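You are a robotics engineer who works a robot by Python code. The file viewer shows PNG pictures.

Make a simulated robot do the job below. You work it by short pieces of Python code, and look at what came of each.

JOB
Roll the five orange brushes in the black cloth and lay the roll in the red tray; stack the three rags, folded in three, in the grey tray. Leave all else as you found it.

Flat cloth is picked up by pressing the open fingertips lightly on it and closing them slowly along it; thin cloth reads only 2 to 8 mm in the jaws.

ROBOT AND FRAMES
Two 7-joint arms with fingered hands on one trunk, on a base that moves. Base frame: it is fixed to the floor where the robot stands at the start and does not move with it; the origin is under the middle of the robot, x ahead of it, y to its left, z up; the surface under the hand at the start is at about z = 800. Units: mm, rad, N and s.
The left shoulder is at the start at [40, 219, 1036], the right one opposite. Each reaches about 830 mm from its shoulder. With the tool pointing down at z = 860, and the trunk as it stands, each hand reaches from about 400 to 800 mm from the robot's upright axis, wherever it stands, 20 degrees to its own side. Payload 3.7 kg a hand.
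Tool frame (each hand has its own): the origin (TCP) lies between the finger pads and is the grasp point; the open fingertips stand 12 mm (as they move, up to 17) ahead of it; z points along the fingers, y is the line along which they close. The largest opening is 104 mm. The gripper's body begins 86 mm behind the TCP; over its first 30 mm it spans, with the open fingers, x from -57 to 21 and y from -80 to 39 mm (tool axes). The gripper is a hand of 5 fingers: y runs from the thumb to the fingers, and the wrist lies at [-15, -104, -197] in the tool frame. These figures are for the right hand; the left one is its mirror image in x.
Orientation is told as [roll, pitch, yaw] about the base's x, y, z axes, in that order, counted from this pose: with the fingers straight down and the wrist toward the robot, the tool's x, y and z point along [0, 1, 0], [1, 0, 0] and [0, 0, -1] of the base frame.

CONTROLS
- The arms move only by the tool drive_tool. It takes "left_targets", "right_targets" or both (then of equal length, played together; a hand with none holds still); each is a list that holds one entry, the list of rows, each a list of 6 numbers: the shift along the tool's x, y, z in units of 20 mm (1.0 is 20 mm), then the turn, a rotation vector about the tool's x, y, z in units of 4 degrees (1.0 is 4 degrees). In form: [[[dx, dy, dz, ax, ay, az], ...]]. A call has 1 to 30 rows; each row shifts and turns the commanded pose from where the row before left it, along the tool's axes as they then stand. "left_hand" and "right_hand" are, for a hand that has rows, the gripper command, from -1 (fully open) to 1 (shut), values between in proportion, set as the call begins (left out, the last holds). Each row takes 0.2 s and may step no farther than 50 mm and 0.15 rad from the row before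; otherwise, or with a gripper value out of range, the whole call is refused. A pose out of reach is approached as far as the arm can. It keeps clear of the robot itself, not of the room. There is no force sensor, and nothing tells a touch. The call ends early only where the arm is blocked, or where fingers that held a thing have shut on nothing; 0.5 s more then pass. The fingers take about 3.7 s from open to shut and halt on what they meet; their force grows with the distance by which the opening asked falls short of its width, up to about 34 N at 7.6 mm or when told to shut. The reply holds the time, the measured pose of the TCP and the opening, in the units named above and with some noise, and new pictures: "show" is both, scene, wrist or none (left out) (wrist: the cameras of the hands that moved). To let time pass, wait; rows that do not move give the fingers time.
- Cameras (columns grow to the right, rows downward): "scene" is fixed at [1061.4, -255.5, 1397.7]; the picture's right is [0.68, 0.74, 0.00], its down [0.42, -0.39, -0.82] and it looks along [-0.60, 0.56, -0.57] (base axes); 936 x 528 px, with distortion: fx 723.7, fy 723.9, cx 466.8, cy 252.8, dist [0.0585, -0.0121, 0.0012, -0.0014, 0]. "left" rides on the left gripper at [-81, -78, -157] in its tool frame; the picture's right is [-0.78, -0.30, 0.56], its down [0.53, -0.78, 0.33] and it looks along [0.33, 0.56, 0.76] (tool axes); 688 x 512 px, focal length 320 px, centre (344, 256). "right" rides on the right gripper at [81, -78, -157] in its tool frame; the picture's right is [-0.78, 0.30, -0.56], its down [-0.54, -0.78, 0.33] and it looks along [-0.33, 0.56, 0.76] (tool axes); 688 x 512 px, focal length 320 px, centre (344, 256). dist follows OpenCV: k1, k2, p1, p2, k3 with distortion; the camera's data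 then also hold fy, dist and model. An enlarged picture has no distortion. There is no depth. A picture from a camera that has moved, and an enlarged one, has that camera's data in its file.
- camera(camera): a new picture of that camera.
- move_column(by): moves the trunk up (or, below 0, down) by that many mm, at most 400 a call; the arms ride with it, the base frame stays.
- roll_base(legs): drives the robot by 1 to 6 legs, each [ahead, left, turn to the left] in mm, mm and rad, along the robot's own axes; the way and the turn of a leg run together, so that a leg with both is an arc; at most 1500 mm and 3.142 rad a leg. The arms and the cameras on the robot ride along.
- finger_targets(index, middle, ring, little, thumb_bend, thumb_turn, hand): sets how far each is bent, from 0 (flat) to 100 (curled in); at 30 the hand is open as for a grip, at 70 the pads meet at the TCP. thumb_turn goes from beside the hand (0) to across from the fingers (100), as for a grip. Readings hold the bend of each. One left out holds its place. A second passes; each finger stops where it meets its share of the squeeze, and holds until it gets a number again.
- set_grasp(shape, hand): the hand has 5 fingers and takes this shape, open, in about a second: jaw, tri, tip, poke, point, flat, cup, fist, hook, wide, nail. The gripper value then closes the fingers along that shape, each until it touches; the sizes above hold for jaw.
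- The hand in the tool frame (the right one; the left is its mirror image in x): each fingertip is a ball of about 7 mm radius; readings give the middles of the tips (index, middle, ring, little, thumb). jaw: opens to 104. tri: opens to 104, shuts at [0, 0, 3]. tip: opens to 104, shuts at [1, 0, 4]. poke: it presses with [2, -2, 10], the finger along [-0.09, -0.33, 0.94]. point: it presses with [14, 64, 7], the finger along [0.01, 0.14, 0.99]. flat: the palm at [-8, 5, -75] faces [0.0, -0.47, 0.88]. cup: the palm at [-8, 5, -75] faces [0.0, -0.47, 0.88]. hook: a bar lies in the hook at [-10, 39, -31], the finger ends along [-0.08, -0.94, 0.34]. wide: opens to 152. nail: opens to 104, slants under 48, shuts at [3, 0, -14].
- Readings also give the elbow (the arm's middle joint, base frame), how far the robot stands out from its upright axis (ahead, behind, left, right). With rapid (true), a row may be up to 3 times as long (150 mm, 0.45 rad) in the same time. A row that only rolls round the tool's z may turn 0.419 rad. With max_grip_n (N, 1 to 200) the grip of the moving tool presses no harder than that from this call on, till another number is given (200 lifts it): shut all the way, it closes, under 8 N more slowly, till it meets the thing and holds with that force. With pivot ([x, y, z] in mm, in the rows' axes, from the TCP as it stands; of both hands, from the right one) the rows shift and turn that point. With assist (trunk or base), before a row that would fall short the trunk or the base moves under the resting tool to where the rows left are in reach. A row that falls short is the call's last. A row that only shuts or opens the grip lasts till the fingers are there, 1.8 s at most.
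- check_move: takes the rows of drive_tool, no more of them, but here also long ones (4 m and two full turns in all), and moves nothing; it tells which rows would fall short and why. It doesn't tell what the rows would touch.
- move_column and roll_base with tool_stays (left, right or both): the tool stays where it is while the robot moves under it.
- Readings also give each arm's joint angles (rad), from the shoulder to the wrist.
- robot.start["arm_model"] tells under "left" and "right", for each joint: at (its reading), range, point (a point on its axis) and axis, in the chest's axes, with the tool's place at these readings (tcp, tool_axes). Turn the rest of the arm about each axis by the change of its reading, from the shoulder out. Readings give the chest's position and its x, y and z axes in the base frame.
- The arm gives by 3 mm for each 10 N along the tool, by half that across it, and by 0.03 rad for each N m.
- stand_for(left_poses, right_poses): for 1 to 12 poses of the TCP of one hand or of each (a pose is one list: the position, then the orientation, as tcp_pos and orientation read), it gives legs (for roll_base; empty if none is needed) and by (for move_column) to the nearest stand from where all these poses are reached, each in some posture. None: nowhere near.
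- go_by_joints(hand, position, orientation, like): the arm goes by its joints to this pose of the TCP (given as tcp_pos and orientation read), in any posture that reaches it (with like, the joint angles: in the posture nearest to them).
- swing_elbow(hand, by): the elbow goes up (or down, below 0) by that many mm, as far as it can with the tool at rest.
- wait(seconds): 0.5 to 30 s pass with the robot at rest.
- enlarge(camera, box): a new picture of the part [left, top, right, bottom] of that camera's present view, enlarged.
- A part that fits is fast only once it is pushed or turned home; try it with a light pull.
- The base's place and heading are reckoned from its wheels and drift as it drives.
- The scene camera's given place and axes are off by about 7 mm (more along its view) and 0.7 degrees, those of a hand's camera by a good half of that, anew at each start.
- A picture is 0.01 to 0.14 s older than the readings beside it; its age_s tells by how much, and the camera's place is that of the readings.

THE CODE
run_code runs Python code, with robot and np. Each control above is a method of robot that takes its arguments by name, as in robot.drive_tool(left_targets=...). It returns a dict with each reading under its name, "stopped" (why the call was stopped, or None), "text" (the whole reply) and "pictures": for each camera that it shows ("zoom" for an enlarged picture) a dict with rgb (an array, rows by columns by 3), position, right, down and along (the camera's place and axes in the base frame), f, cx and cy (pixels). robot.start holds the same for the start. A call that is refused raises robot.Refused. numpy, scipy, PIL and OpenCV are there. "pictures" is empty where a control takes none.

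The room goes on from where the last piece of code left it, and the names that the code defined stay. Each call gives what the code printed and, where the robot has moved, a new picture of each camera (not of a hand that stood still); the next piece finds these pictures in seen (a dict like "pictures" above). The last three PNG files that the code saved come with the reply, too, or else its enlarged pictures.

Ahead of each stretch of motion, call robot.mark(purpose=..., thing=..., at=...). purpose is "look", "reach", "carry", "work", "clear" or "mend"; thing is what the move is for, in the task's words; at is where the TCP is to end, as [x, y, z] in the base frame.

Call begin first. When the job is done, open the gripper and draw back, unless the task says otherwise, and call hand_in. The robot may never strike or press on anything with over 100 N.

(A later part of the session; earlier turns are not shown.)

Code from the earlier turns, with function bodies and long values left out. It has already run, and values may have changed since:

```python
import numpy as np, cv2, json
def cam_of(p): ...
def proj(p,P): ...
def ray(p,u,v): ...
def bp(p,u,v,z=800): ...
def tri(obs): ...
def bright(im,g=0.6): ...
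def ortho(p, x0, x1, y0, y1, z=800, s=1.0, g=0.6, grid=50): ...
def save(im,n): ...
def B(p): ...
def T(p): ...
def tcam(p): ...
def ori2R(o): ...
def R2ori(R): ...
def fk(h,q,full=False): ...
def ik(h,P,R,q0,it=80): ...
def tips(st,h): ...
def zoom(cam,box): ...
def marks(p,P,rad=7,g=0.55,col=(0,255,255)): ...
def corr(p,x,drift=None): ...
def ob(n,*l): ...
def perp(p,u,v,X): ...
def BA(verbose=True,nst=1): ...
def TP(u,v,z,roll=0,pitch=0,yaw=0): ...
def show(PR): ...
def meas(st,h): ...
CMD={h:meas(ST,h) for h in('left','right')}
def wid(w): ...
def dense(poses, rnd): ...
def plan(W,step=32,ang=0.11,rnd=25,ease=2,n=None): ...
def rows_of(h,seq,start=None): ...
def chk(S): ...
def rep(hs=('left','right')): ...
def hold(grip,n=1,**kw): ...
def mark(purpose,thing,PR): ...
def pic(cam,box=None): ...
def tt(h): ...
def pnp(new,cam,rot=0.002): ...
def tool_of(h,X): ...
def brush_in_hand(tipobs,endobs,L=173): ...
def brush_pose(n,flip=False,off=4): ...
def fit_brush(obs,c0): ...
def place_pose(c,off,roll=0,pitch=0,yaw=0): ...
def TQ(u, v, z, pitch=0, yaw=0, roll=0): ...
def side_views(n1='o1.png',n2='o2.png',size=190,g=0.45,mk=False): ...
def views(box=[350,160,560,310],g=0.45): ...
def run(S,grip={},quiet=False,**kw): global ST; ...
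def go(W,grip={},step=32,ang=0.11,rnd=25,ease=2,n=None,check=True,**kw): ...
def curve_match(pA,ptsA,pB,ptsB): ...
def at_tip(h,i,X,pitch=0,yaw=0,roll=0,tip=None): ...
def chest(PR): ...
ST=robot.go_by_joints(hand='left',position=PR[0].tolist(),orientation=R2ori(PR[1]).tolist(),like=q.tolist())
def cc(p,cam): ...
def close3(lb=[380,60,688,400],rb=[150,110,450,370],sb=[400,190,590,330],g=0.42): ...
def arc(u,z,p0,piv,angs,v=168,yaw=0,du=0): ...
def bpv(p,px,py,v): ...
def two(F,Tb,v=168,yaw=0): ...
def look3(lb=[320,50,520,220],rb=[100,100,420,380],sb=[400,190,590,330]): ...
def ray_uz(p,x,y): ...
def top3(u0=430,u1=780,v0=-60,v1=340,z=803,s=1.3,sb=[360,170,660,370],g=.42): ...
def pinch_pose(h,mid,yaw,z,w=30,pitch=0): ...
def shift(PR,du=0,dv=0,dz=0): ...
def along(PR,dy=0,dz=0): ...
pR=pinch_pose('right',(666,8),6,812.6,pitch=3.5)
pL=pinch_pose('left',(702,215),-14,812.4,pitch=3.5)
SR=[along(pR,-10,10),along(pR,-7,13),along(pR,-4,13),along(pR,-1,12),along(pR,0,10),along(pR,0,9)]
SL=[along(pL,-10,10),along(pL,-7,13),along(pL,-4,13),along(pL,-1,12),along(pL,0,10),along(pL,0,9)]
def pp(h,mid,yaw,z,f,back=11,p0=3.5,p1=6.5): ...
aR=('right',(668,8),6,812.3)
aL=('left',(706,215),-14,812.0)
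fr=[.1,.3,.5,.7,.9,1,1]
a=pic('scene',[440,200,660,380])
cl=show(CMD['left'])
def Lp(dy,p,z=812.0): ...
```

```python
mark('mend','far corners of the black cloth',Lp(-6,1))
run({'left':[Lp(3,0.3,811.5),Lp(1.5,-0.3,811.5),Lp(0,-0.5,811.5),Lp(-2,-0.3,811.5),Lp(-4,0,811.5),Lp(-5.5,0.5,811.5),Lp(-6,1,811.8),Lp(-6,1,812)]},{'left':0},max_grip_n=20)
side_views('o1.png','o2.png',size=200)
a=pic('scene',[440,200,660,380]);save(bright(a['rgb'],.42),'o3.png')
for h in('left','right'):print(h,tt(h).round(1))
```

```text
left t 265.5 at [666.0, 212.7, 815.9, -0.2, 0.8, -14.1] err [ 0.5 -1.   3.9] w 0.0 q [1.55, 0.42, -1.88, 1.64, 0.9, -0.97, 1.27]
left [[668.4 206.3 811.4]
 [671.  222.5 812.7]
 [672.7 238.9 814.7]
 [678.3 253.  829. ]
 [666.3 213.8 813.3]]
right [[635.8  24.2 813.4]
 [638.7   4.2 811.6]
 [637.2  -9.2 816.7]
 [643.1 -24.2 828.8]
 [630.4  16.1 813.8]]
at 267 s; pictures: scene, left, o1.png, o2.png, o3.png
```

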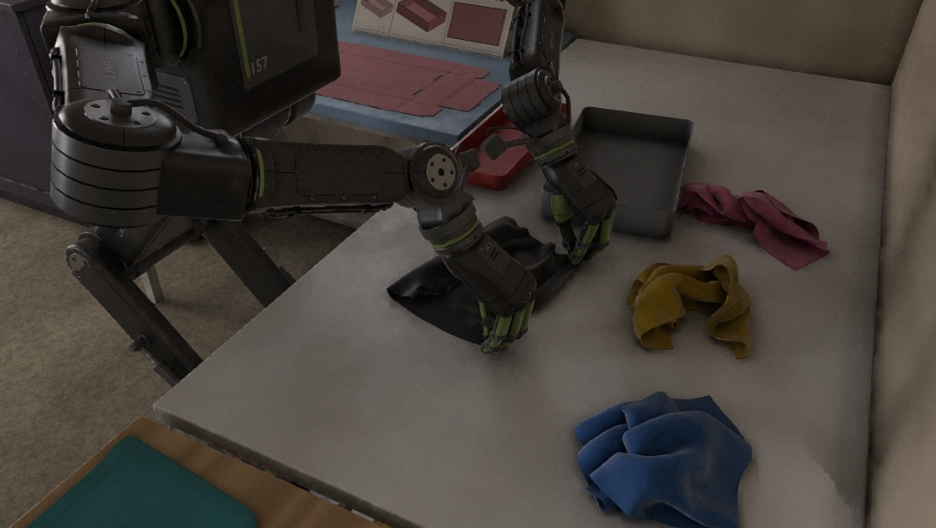

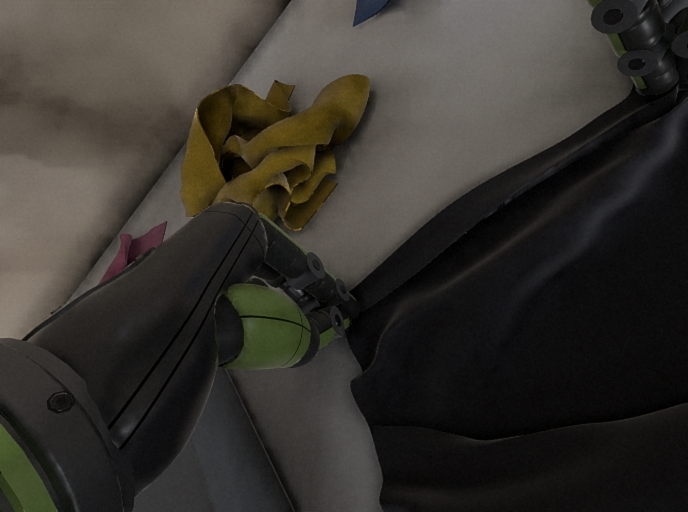

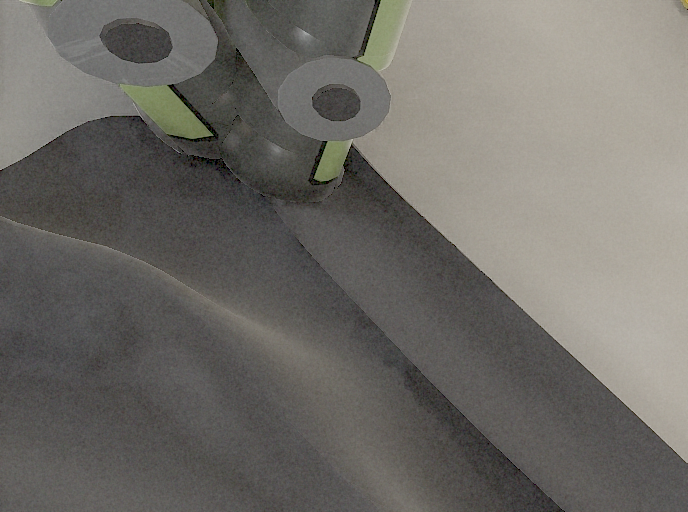

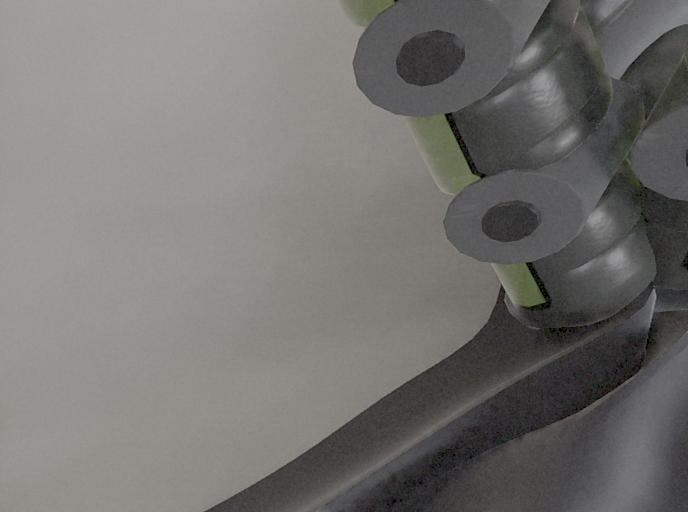

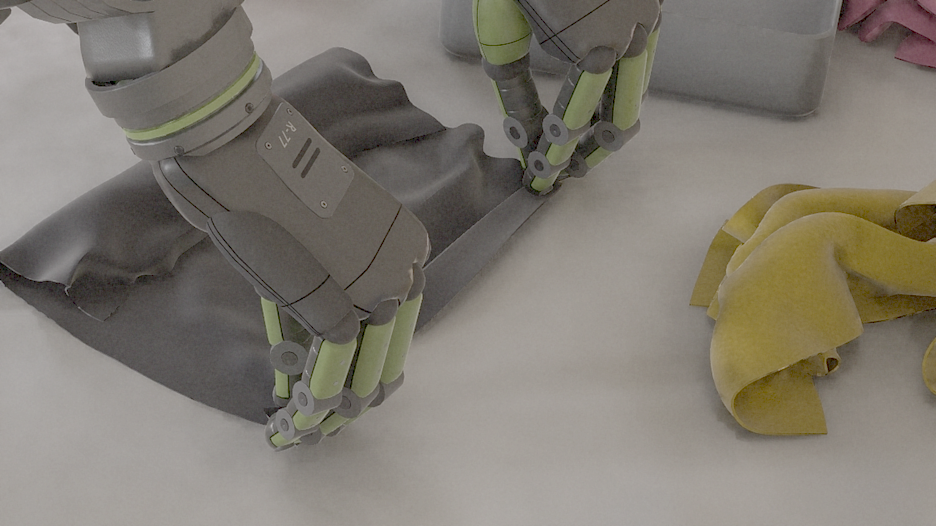

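```python
O_=np.array([462.,28.]);t_=np.array([.268,.963]);n_=np.array([.963,-.268])
def PN(s,n,z,pitch,yaw): q=O_+s*t_+n*n_;return TP(q[0],q[1],z,0,pitch,yaw)
WR=[PN(35,158,840,6,6),PN(32,120,880,5,5),PN(30,75,903,4,4)]
WL=[PN(232,142,840,1,-14),PN(229,115,878,1,-15),PN(227,75,900,2,-16)]
mark('work','roll the brushes in the black cloth',WR[-1])
go({'left':WL,'right':WR},step=22)
pl,pr,p2=views([360,130,620,350])
```

```text
left t 269.1 at [596.2, 227.2, 901.0, -0.0, 1.9, -15.7] err [1.1 0.7 1. ] w 0.0 q [1.73, 0.56, -1.81, 1.98, 1.03, -1.16, 1.31]
right t 269.1 at [541.8, 37.3, 904.0, 0.2, 4.2, 4.1] err [-0.4  0.5  1. ] w 0.0 q [1.72, 0.84, -1.78, 2.25, -2.12, 1.32, -1.7]
at 269 s; pictures: scene, right, left, o1.png, o2.png
```

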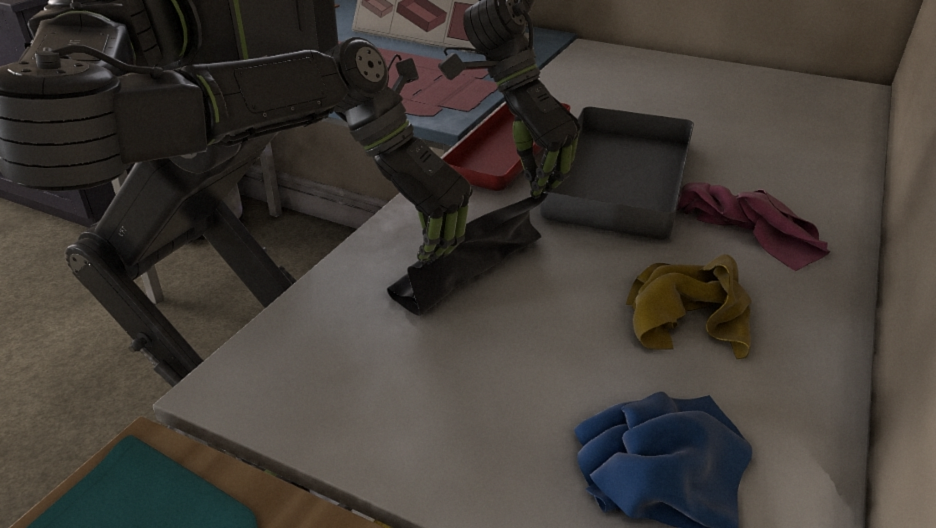

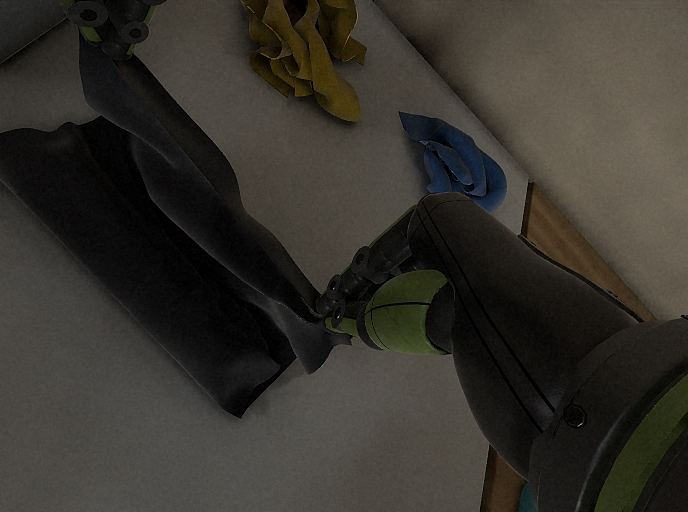

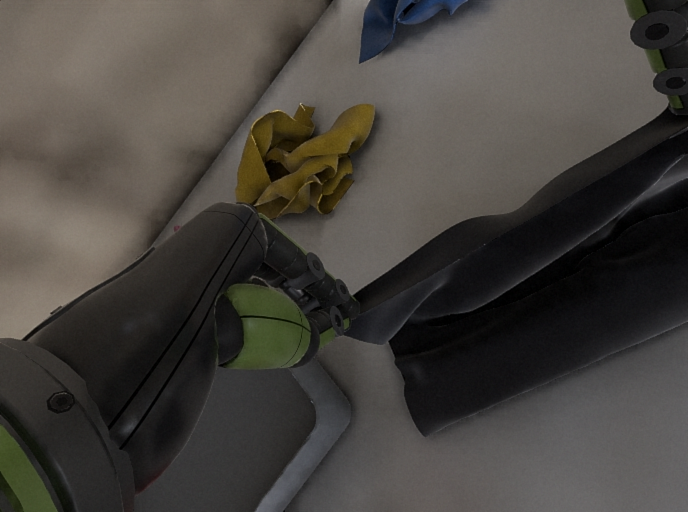

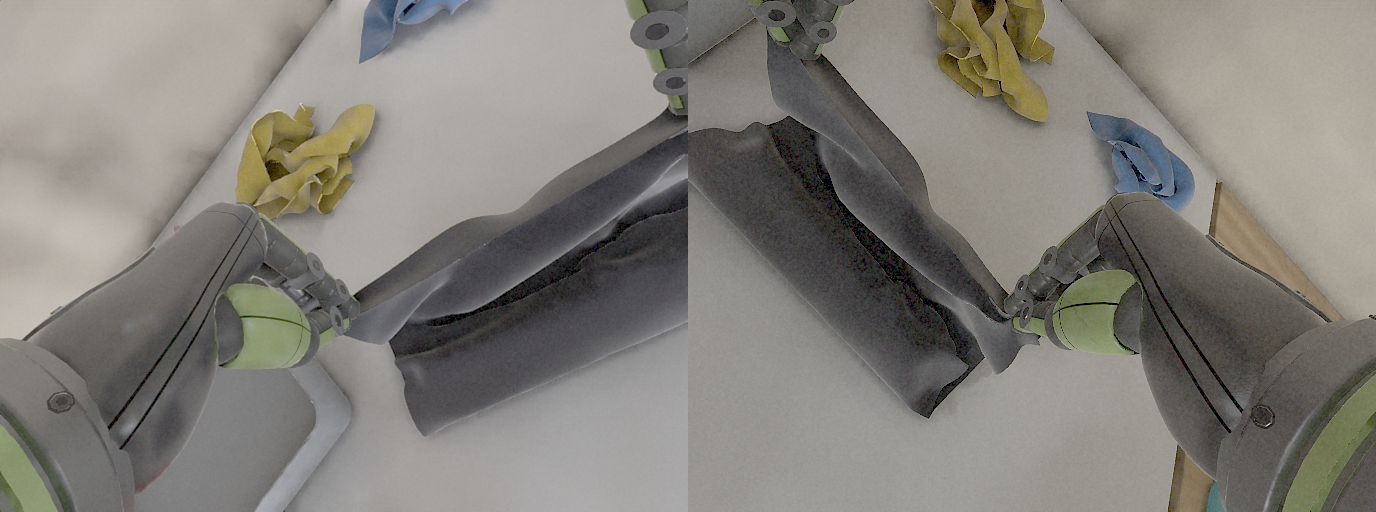

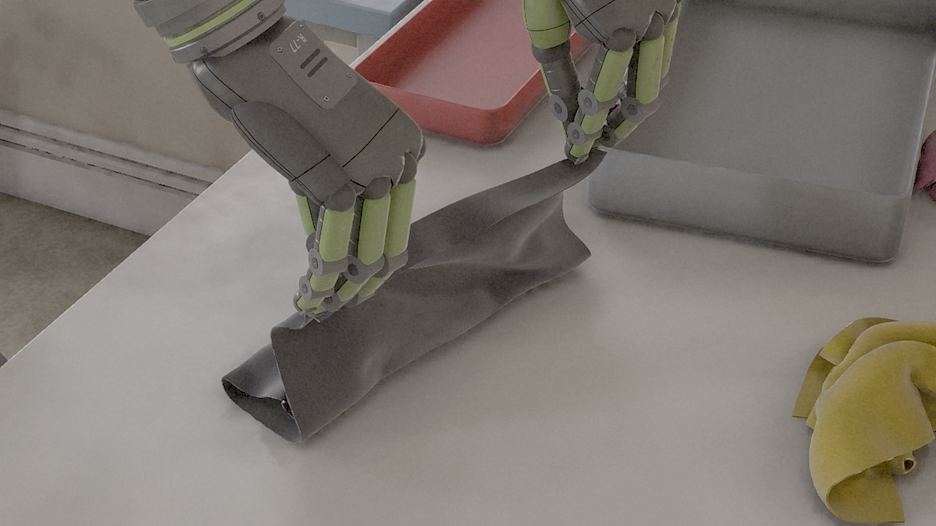

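```python
for pit in (8,14,20):
    WR=[PN(29,30,905,6,4),PN(28,-15,885,pit*.7,4),PN(28,-48,845,pit,4)]
    WL=[PN(226,30,900,3,-16),PN(225,-12,880,4,-16),PN(225,-42,845,5,-16)]
    S=plan({'left':WL,'right':WR},step=22);print(pit,len(S['left']),chk(S)['text'].split('\n')[0][:400])
print(show(WR[-1]),show(WL[-1]),T(ST['chest position']))
print('fold',bp(p2,300,440,803).round(0),bp(p2,588,258,812).round(0),bp(p2,430,355,803).round(0))
for q in [bp(p2,300,440,803),bp(p2,588,258,812),bp(p2,430,355,803),bp(p2,520,297,803),bp(pl,426,434,815),bp(pr,241,417,815),bp(pl,687,322,818)]: print(((q[:2]-O_)@t_).round(),((q[:2]-O_)@n_).round())
```

```text
8 9 right hand would fall short: row 7, 9 (row 7: joint 4 at its end (1 is at the shoulder); short by 21.0 mm and 0.017 rad; the last pose is in reach with the trunk moved by 50.0 mm; with assist the robot looks for a place from which the rows are in reach)
14 9 every row is in reach
20 9 every row is in reach
[423.3, 67.8, 845.0, 0.0, 20.0, 4.0] [481.9, 255.9, 845.0, 0.0, 5.0, -16.0] [ 120.38837481  176.67984947 1118.        ]
fold [532.  11. 803.] [605. 235. 812.] [559. 112. 803.]
2.0 72.0
238.0 83.0
107.0 71.0
187.0 71.0
241.0 6.0
6.0 10.0
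78.0 7.0
at 269 s; pictures: scene
```

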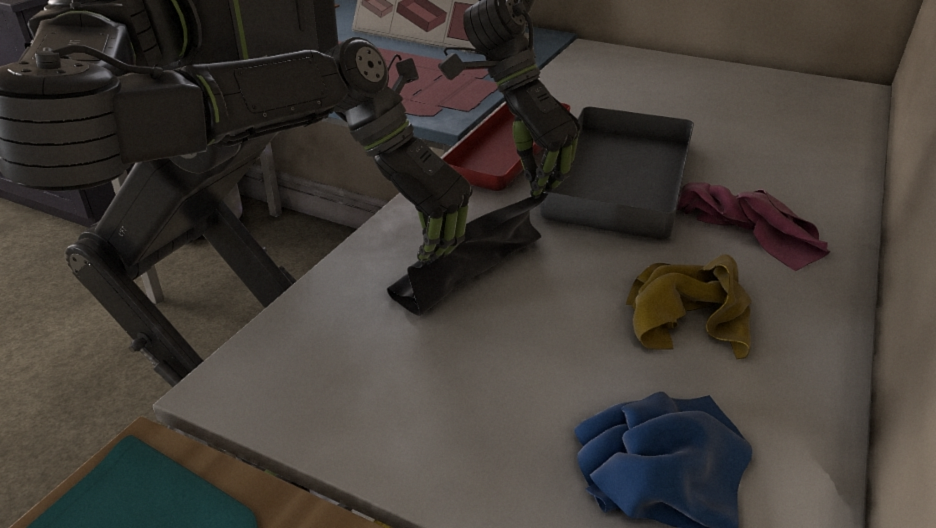

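```python
WR=[PN(29,35,912,6,4),PN(28,-12,888,10,4),PN(28,-38,850,13,4)]
WL=[PN(226,35,910,3,-16),PN(225,-12,888,4,-16),PN(225,-40,850,5,-16)]
mark('work','roll the brushes in the black cloth',WR[-1])
go({'left':WL,'right':WR},step=20)
pl,pr,p2=views([340,150,580,340])
```

```text
left t 271.6 at [484.3, 255.9, 850.6, -0.0, 5.0, -16.0] err [0.5 0.5 0.6] w 0.0 q [1.67, 0.67, -1.92, 2.36, 0.83, -1.27, 1.58]
right t 271.6 at [433.3, 65.7, 851.0, 0.1, 12.8, 3.9] err [0.4 0.5 1. ] w 0.0 q [1.62, 0.73, -1.85, 2.47, -2.17, 1.45, -1.4]
at 272 s; pictures: scene, right, left, o1.png, o2.png
```

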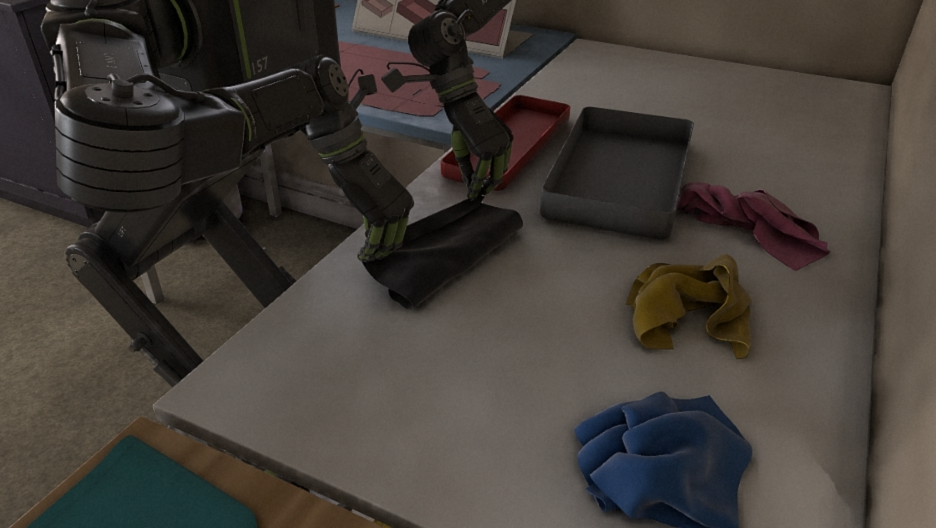

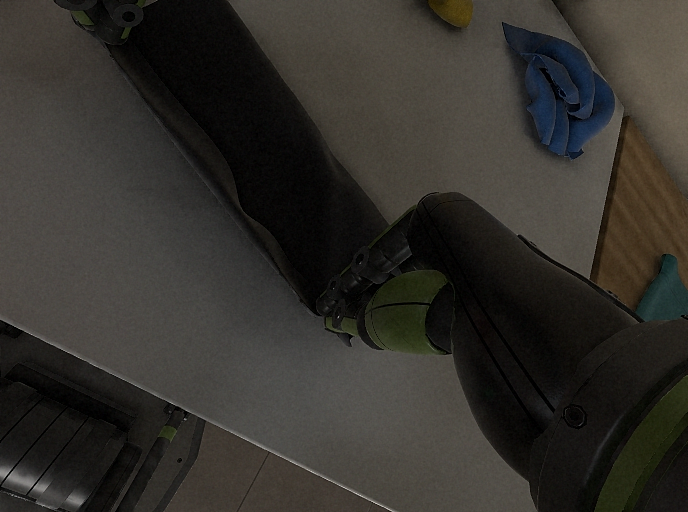

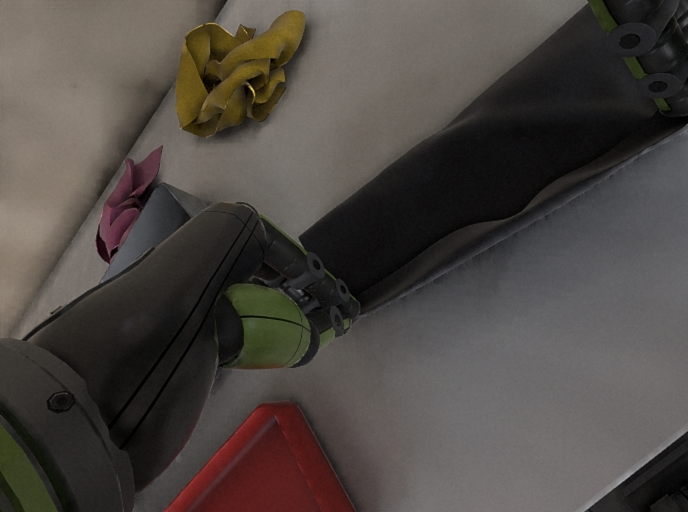

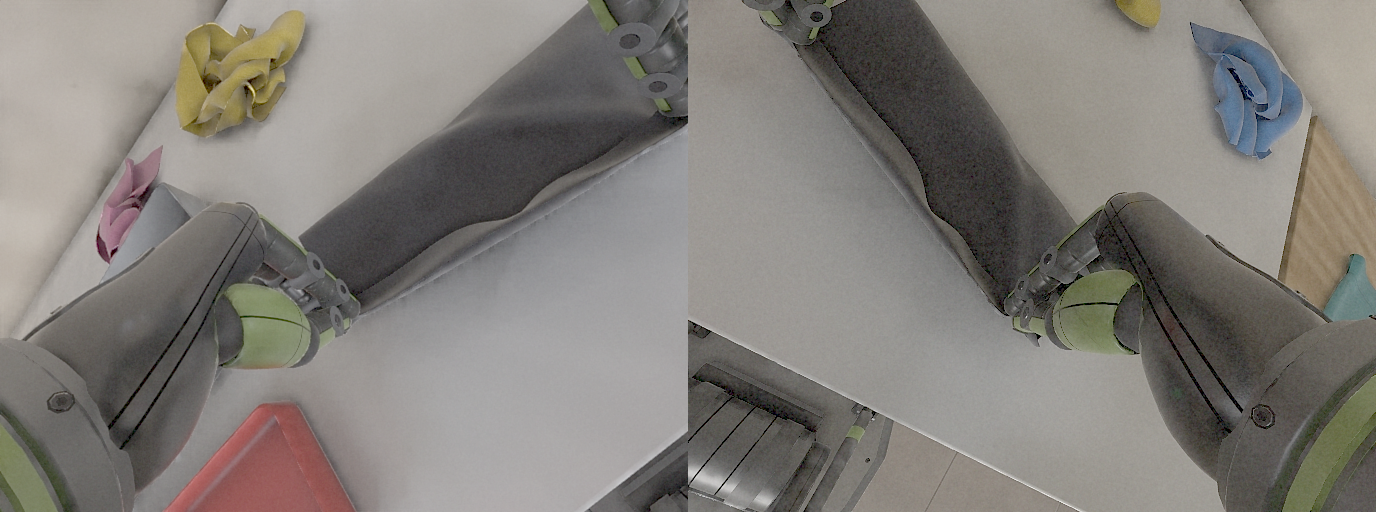

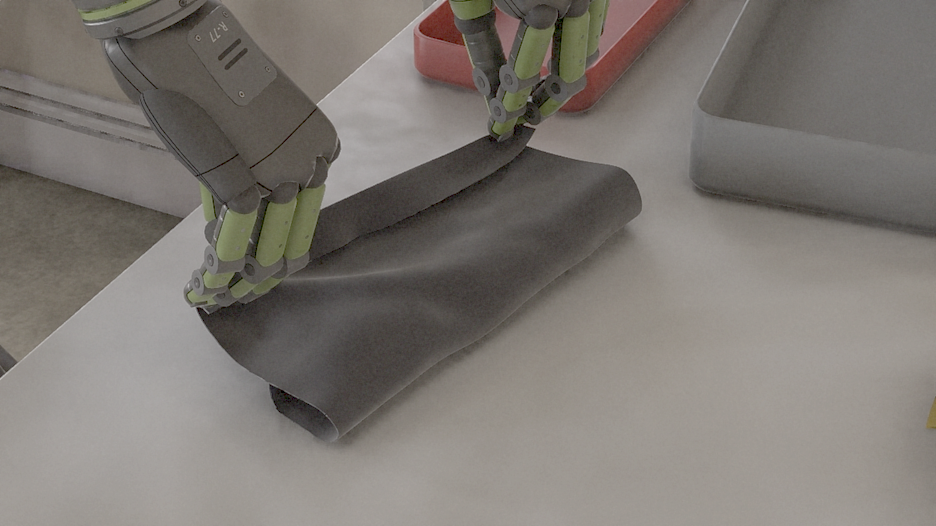

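```python
def sn(q): q=np.array(q);return [round(float((q[:2]-O_)@t_)),round(float((q[:2]-O_)@n_)),round(float(q[2]))]
for nm,p,pts in (('scene bottom',p2,[(338,440),(400,392),(470,345),(550,280),(638,215)]),('left sil',pl,[(300,236),(380,172),(447,125),(520,58),(585,3)]),('right sil',pr,[(228,0),(280,80),(330,152),(388,222)])):
    print(nm)
    for q in pts: print('  ',sn(bp(p,*q,801.4)),sn(bp(p,*q,815)),sn(bp(p,*q,830)))
print('right end',[sn(bp(p2,*q,z)) for q,z in (((270,388),820),((272,405),808),((300,422),803))])
save(bright(pic('scene',[370,255,440,320])['rgb'],.35),'o1.png')
```

```text
scene bottom
   [5, 57, 801] [-6, 69, 815] [-19, 83, 830]
   [51, 52, 801] [39, 65, 815] [25, 79, 830]
   [102, 50, 801] [89, 63, 815] [74, 77, 830]
   [173, 41, 801] [158, 54, 815] [141, 68, 830]
   [254, 35, 801] [237, 48, 815] [218, 62, 830]
left sil
   [259, 69, 801] [251, 58, 815] [243, 46, 830]
   [167, 71, 801] [165, 59, 815] [164, 47, 830]
   [106, 66, 801] [108, 55, 815] [111, 43, 830]
   [42, 73, 801] [49, 62, 815] [56, 49, 830]
   [-5, 76, 801] [5, 64, 815] [15, 51, 830]
right sil
   [247, 69, 801] [238, 58, 815] [227, 46, 830]
   [180, 65, 801] [175, 54, 815] [168, 43, 830]
   [114, 63, 801] [112, 53, 815] [110, 42, 830]
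   [37, 70, 801] [40, 60, 815] [43, 48, 830]
right end [[-5, 23, 820], [-4, 21, 808], [1, 36, 803]]
at 272 s; pictures: o1.png
```

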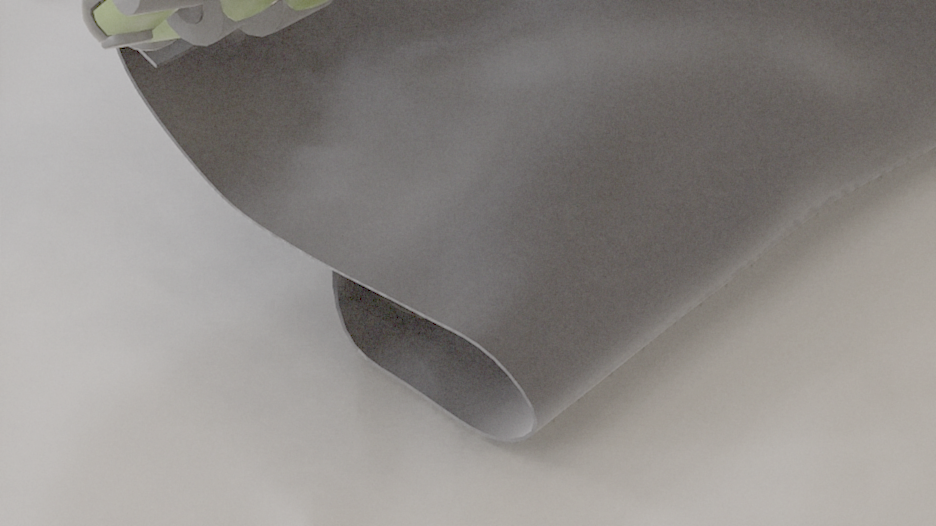

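```python
WR=[PN(28,-37,828,14,4)];WL=[PN(225,-39,828,5,-16)]
mark('work','roll the brushes in the black cloth',WR[-1])
go({'left':WL,'right':WR},n=3,ease=1)
mark('clear','black cloth',PN(0,-10,900,14,4))
SR=[PN(28,-38,828,14,4),PN(28,-39,828,14,4),PN(28,-40,829,14,4),PN(28,-40,832,14,4),PN(27,-39,842,15,4),PN(24,-35,858,15,4),PN(18,-27,876,15,4),PN(10,-18,890,15,4),PN(5,-12,896,15,4)]
SL=[PN(225,-40,828,5,-16),PN(225,-41,828,5,-16),PN(225,-42,829,5,-16),PN(225,-42,832,5,-16),PN(224,-41,842,5,-16),PN(222,-36,858,4,-16),PN(218,-27,876,3,-16),PN(213,-18,890,2,-16),PN(210,-12,896,2,-16)]
S={'left':SL,'right':SR};print(chk(S)['text'].split('\n')[0][:300])
run(S,{'left':40,'right':30})
pl,pr,p2=views([340,180,550,330])
```

```text
left t 272.5 at [485.5, 255.5, 828.8, 0.1, 4.9, -16.1] err [0.7 0.3 0.8] w 0.0 q [1.61, 0.66, -1.95, 2.33, 0.76, -1.26, 1.6]
right t 272.5 at [433.5, 65.7, 828.9, 0.2, 14.1, 3.9] err [-0.4  0.8  0.9] w 0.0 q [1.56, 0.73, -1.88, 2.44, -2.22, 1.42, -1.4]
every row is in reach
left t 274.7 at [506.8, 233.8, 896.9, 0.2, 2.2, -15.9] err [0.1 0.3 0.9] w 39.7 q [1.75, 0.61, -1.83, 2.31, 0.96, -1.3, 1.55]
right t 274.7 at [451.5, 35.4, 897.0, -0.1, 14.8, 3.8] err [-0.2 -0.6  1. ] w 29.1 q [1.76, 0.87, -1.78, 2.43, -1.94, 1.42, -1.6]
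at 275 s; pictures: scene, right, left, o1.png, o2.png
```

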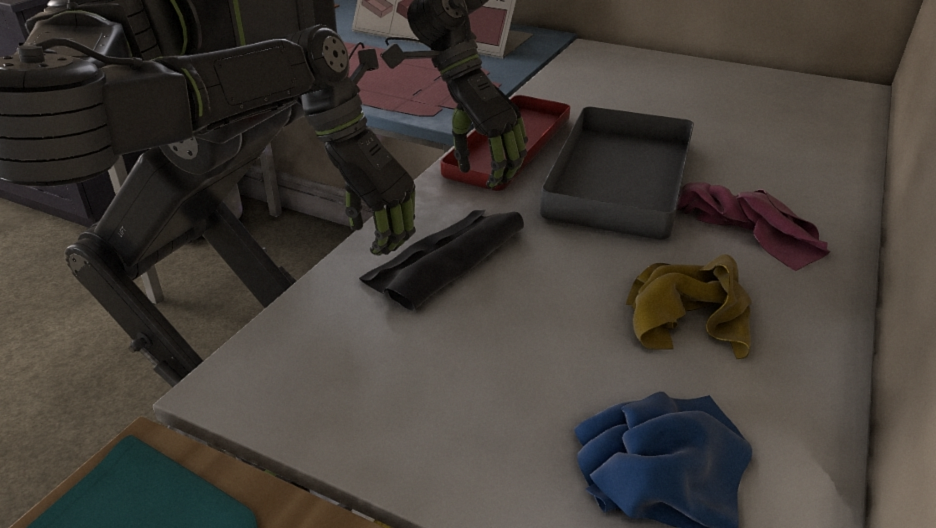

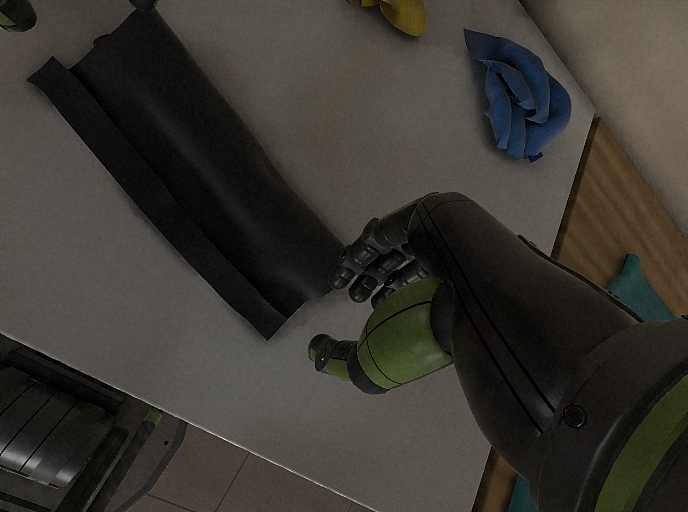

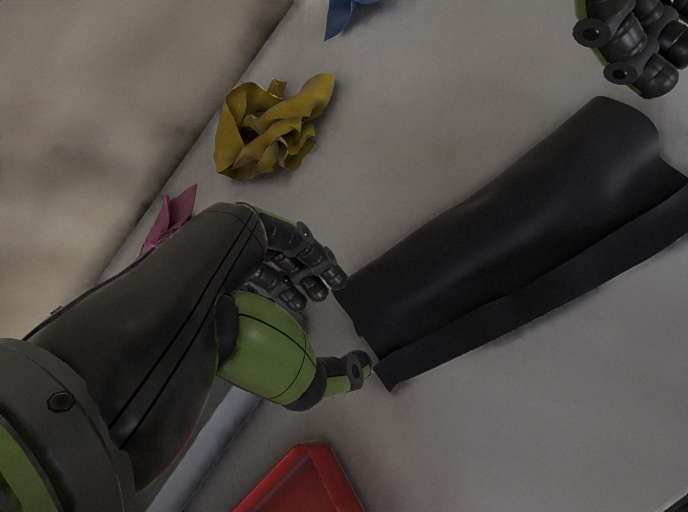

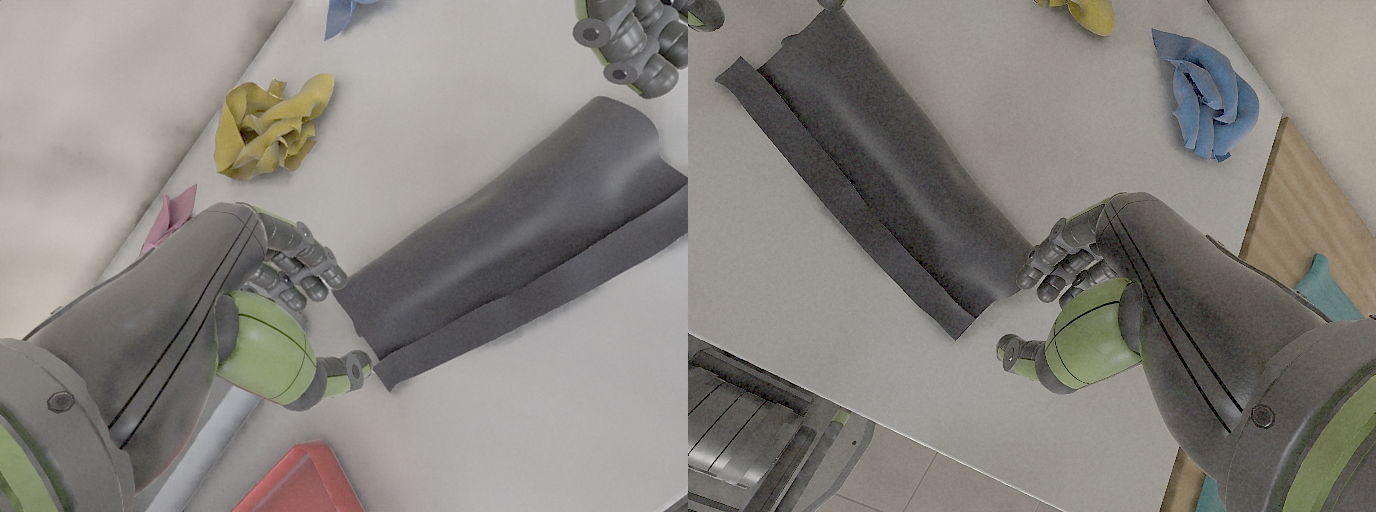

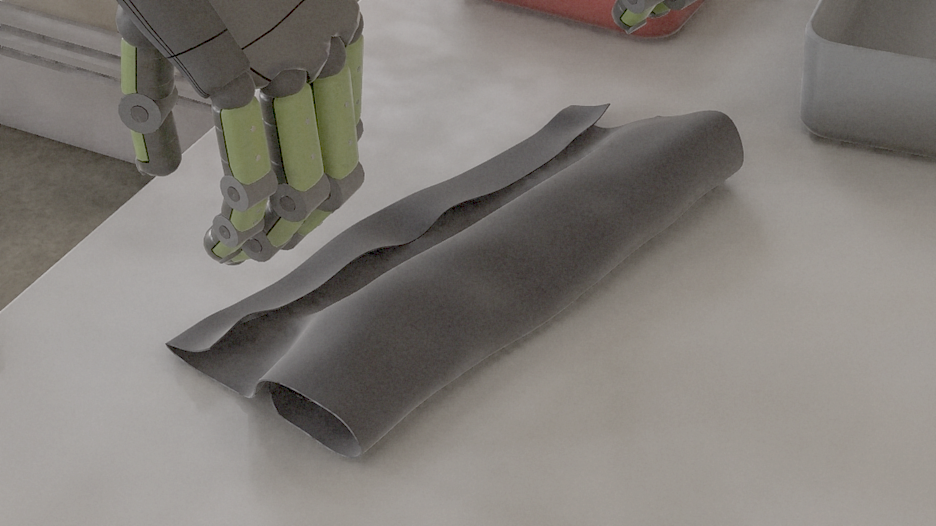

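```python
def pn(s,n,z): q=O_+s*t_+n*n_;return np.array([q[0],q[1],z])
def cm(pA,A,pB,Bb):
    r=curve_match(pA,A,pB,Bb);return r
hemS=[(207,351),(240,320),(300,300),(350,262),(410,241),(450,208),(510,182),(560,152),(608,105)]
hemL=[(378,360),(440,328),(500,298),(560,267),(620,228),(686,186)]
hemR=[(53,57),(110,122),(170,192),(230,260),(286,318)]
print(tri([(p2,608,105),(pr,53,57),(pl,373,367)]))
r=curve_match(pr,hemR,p2,hemS);print(r)
print('fold corners',sn(tri([(p2,167,344),(pr,268,339)])[0]),sn(tri([(p2,571,106),(pr,27,79),(pl,391,391)])[0]))
print('hem corners',sn(tri([(p2,207,351),(pr,286,318)])[0]),sn(tri([(p2,608,105),(pr,53,57)])[0]))
print('right end valley',sn(tri([(p2,252,397),(pr,306,301)])[0]))
zl=pic('left',[340,140,688,400]);save(bright(zl['rgb'],.38),'o1.png')
save(np.hstack([ortho(p,400,640,-10,310,z=820,s=2,g=.4) for p in (pl,pr)]),'o2.png')
```

```text
(array([500.54984706, 267.44376547, 813.4160828 ]), [0.9, 1.0, 1.8])
[499.7 267.4 812.7] [0.0, 0.0]
[489.8 222.4 804.5] [0.0, 0.0]
[473.1 162.9 806.8] [0.2, 0.2]
[456.7  99.2 808.7] [0.1, 0.1]
[443.2  36.3 811.5] [0.1, 0.1]
[[499.74178483 267.43842538 812.67252661]
 [489.77884385 222.43625567 804.45340363]
 [473.13322698 162.9310684  806.82238855]
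 [456.72045845  99.18361577 808.68178676]
 [443.16494475  36.28580919 811.47843079]]
fold corners [-2, -41, 805] [239, -47, 805]
hem corners [2, -21, 810] [241, -28, 813]
right end valley [0, 5, 802]
at 275 s; pictures: o1.png, o2.png
```

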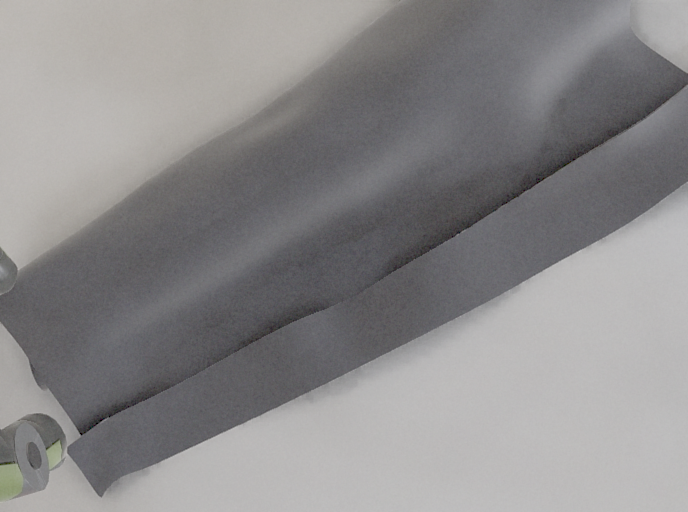

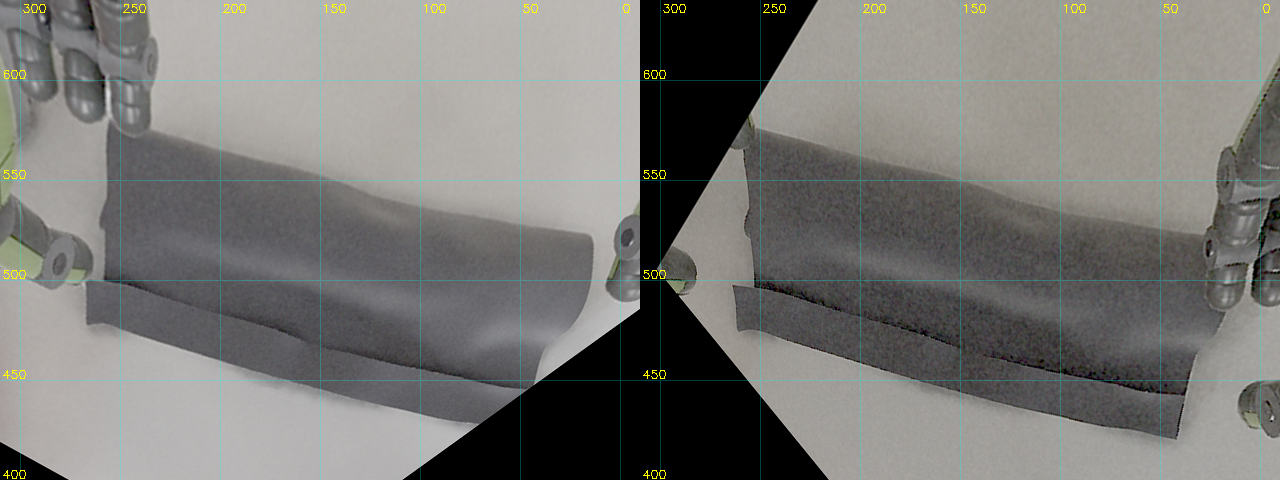

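```python
WR=[TP(470,-50,915,0,10,2),TP(500,-130,925,0,5,0),TP(520,-185,925,0,0,0),TP(520,-186,925,0,0,0)]
WL=[PN(185,5,892,1,-15),PN(140,26,880,0,-15),PN(118,31.5,862,0,-15),PN(118,31.5,838,0,-15)]
mark('reach','roll of brushes',PN(118,31.5,816,0,-15))
go({'left':WL,'right':WR},{'left':66},step=25,rnd=18)
b=pic('left',[240,200,540,420]);save(bright(b['rgb'],.38),'o1.png');a=pic('scene',[340,180,550,330]);save(bright(a['rgb'],.42),'o2.png')
print([sn(q) for q in tt('left')])
save(ortho(b,440,620,20,200,z=810,s=3,g=.38),'o3.png')
```

```text
left t 277.8 at [524.4, 133.4, 839.0, 0.1, -0.1, -15.1] err [0.4 0.2 1. ] w 65.4 q [1.61, 0.25, -1.88, 2.04, 0.79, -1.33, 1.72]
right t 277.8 at [519.8, -186.3, 924.7, 0.0, 0.2, 0.2] err [-0.2 -0.3 -0.3] w 29.1 q [1.75, 1.6, -1.72, 2.24, -1.97, 1.1, -2.4]
[[113, 72, 835], [130, 72, 835], [146, 72, 838], [162, 75, 852], [118, -9, 836]]
at 278 s; pictures: scene, right, left, o1.png, o2.png, o3.png
```

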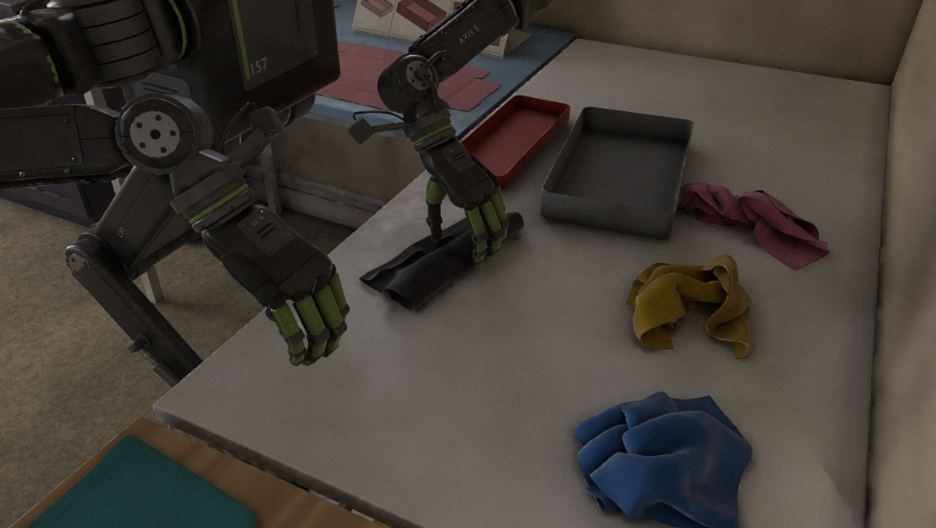

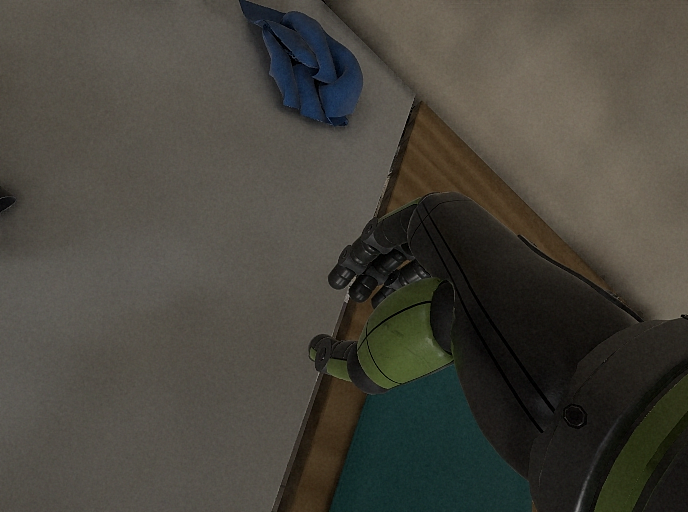

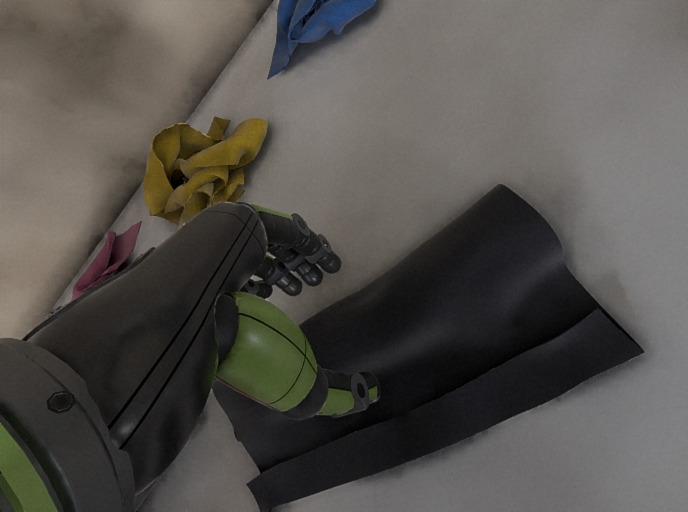

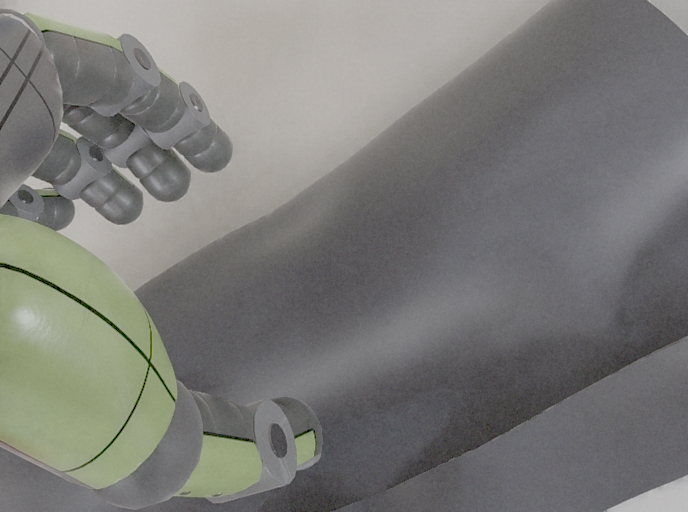

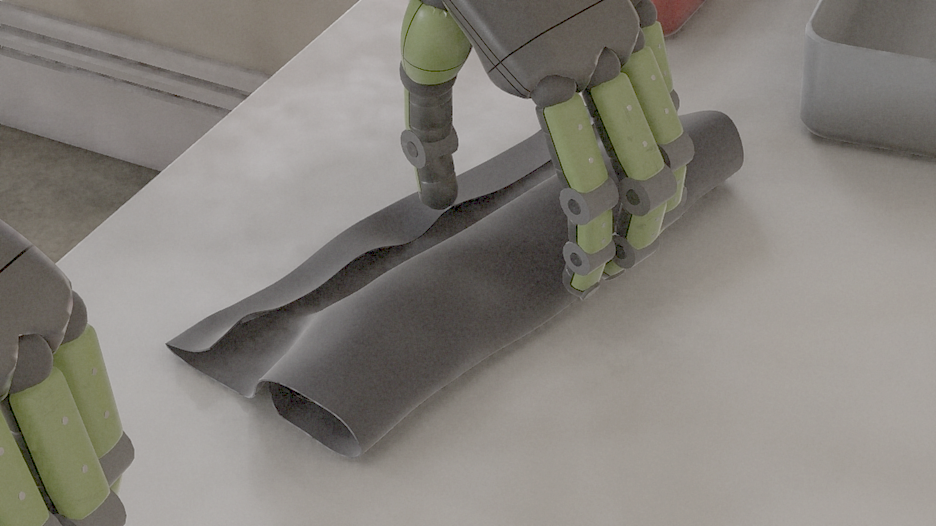

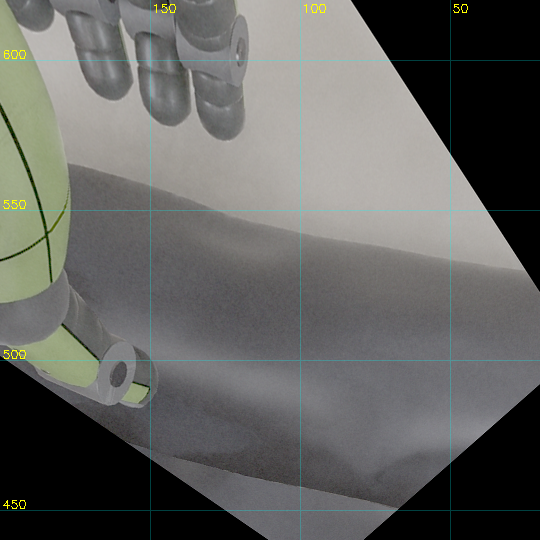

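```python
G=PN(118,29,815.5,0,-15)
mark('reach','roll of brushes',G)
go({'left':[G]},n=3,ease=1)
run({'left':[G]*7},{'left':22},max_grip_n=9)
b=pic('left',[220,170,660,500]);save(bright(b['rgb'],.38),'o1.png');a=pic('scene',[340,180,550,330]);save(bright(a['rgb'],.42),'o2.png')
print([sn(q) for q in tt('left')])
```

```text
left t 278.8 at [521.9, 133.6, 816.7, 0.1, -0.1, -15.1] err [ 0.3 -0.3  1.2] w 65.4 q [1.56, 0.24, -1.91, 2.02, 0.73, -1.32, 1.74]
left t 281.1 at [522.7, 133.3, 818.2, 0.1, -0.1, -15.2] err [ 1.2 -0.6  2.7] w 29.4 q [1.56, 0.24, -1.91, 2.02, 0.74, -1.32, 1.74]
[[112, 50, 814], [129, 49, 814], [145, 46, 817], [160, 45, 831], [117, 1, 815]]
at 281 s; pictures: scene, left, o1.png, o2.png
```

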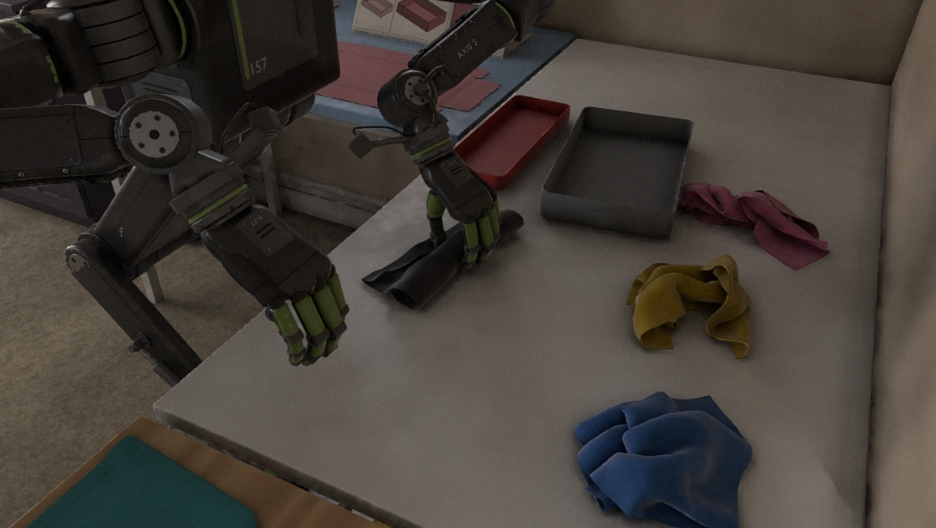

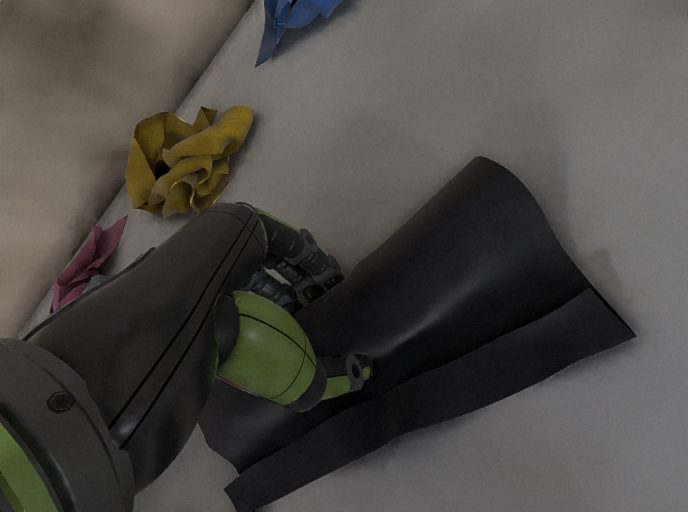

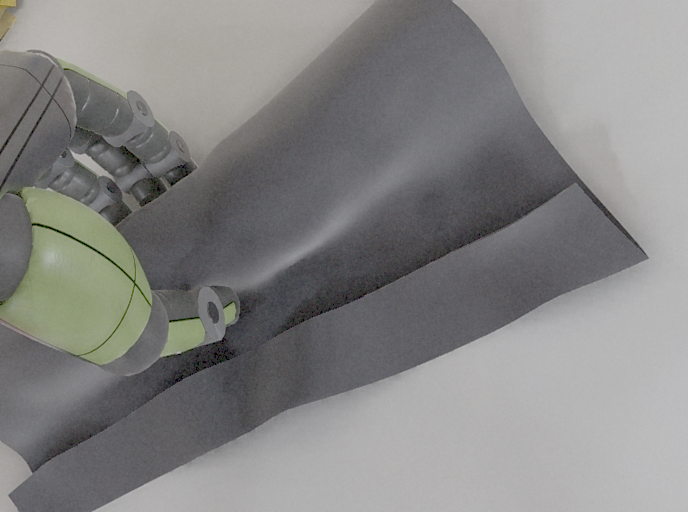

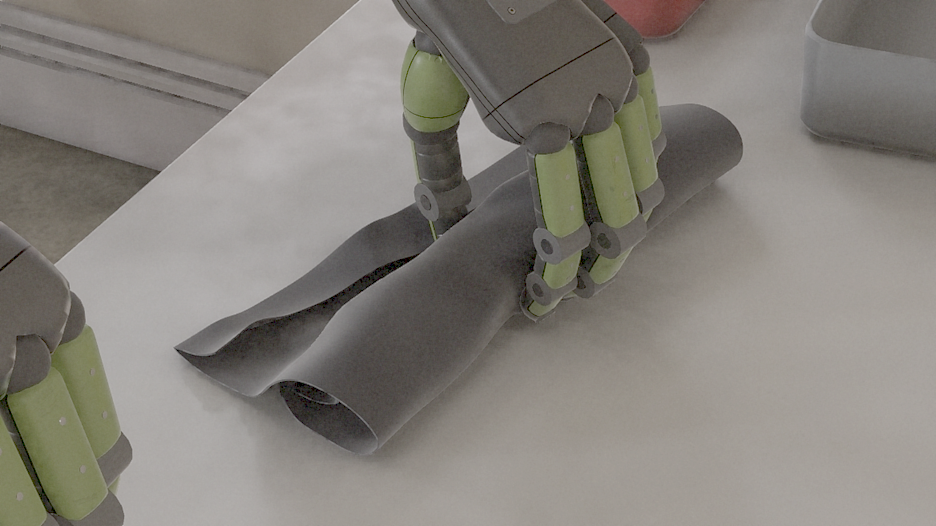

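```python
mark('carry','roll of brushes',TP(421,511,818))
go({'left':[PN(118,29,840,0,-15),PN(128,27,880,0,-13)]},step=12,rnd=10)
b=pic('left');save(bright(b['rgb'],.38),'o1.png');a=pic('scene',[340,150,560,330]);save(bright(a['rgb'],.42),'o2.png')
print([sn(q) for q in tt('left')])
```

```text
left t 283.5 at [522.9, 144.3, 880.7, 0.1, 0.0, -13.0] err [0.6 0.2 0.7] w 29.1 q [1.68, 0.29, -1.81, 2.09, 0.9, -1.39, 1.71]
[[123, 48, 877], [140, 46, 877], [157, 42, 880], [172, 41, 893], [126, -2, 877]]
at 284 s; pictures: scene, left, o1.png, o2.png
```

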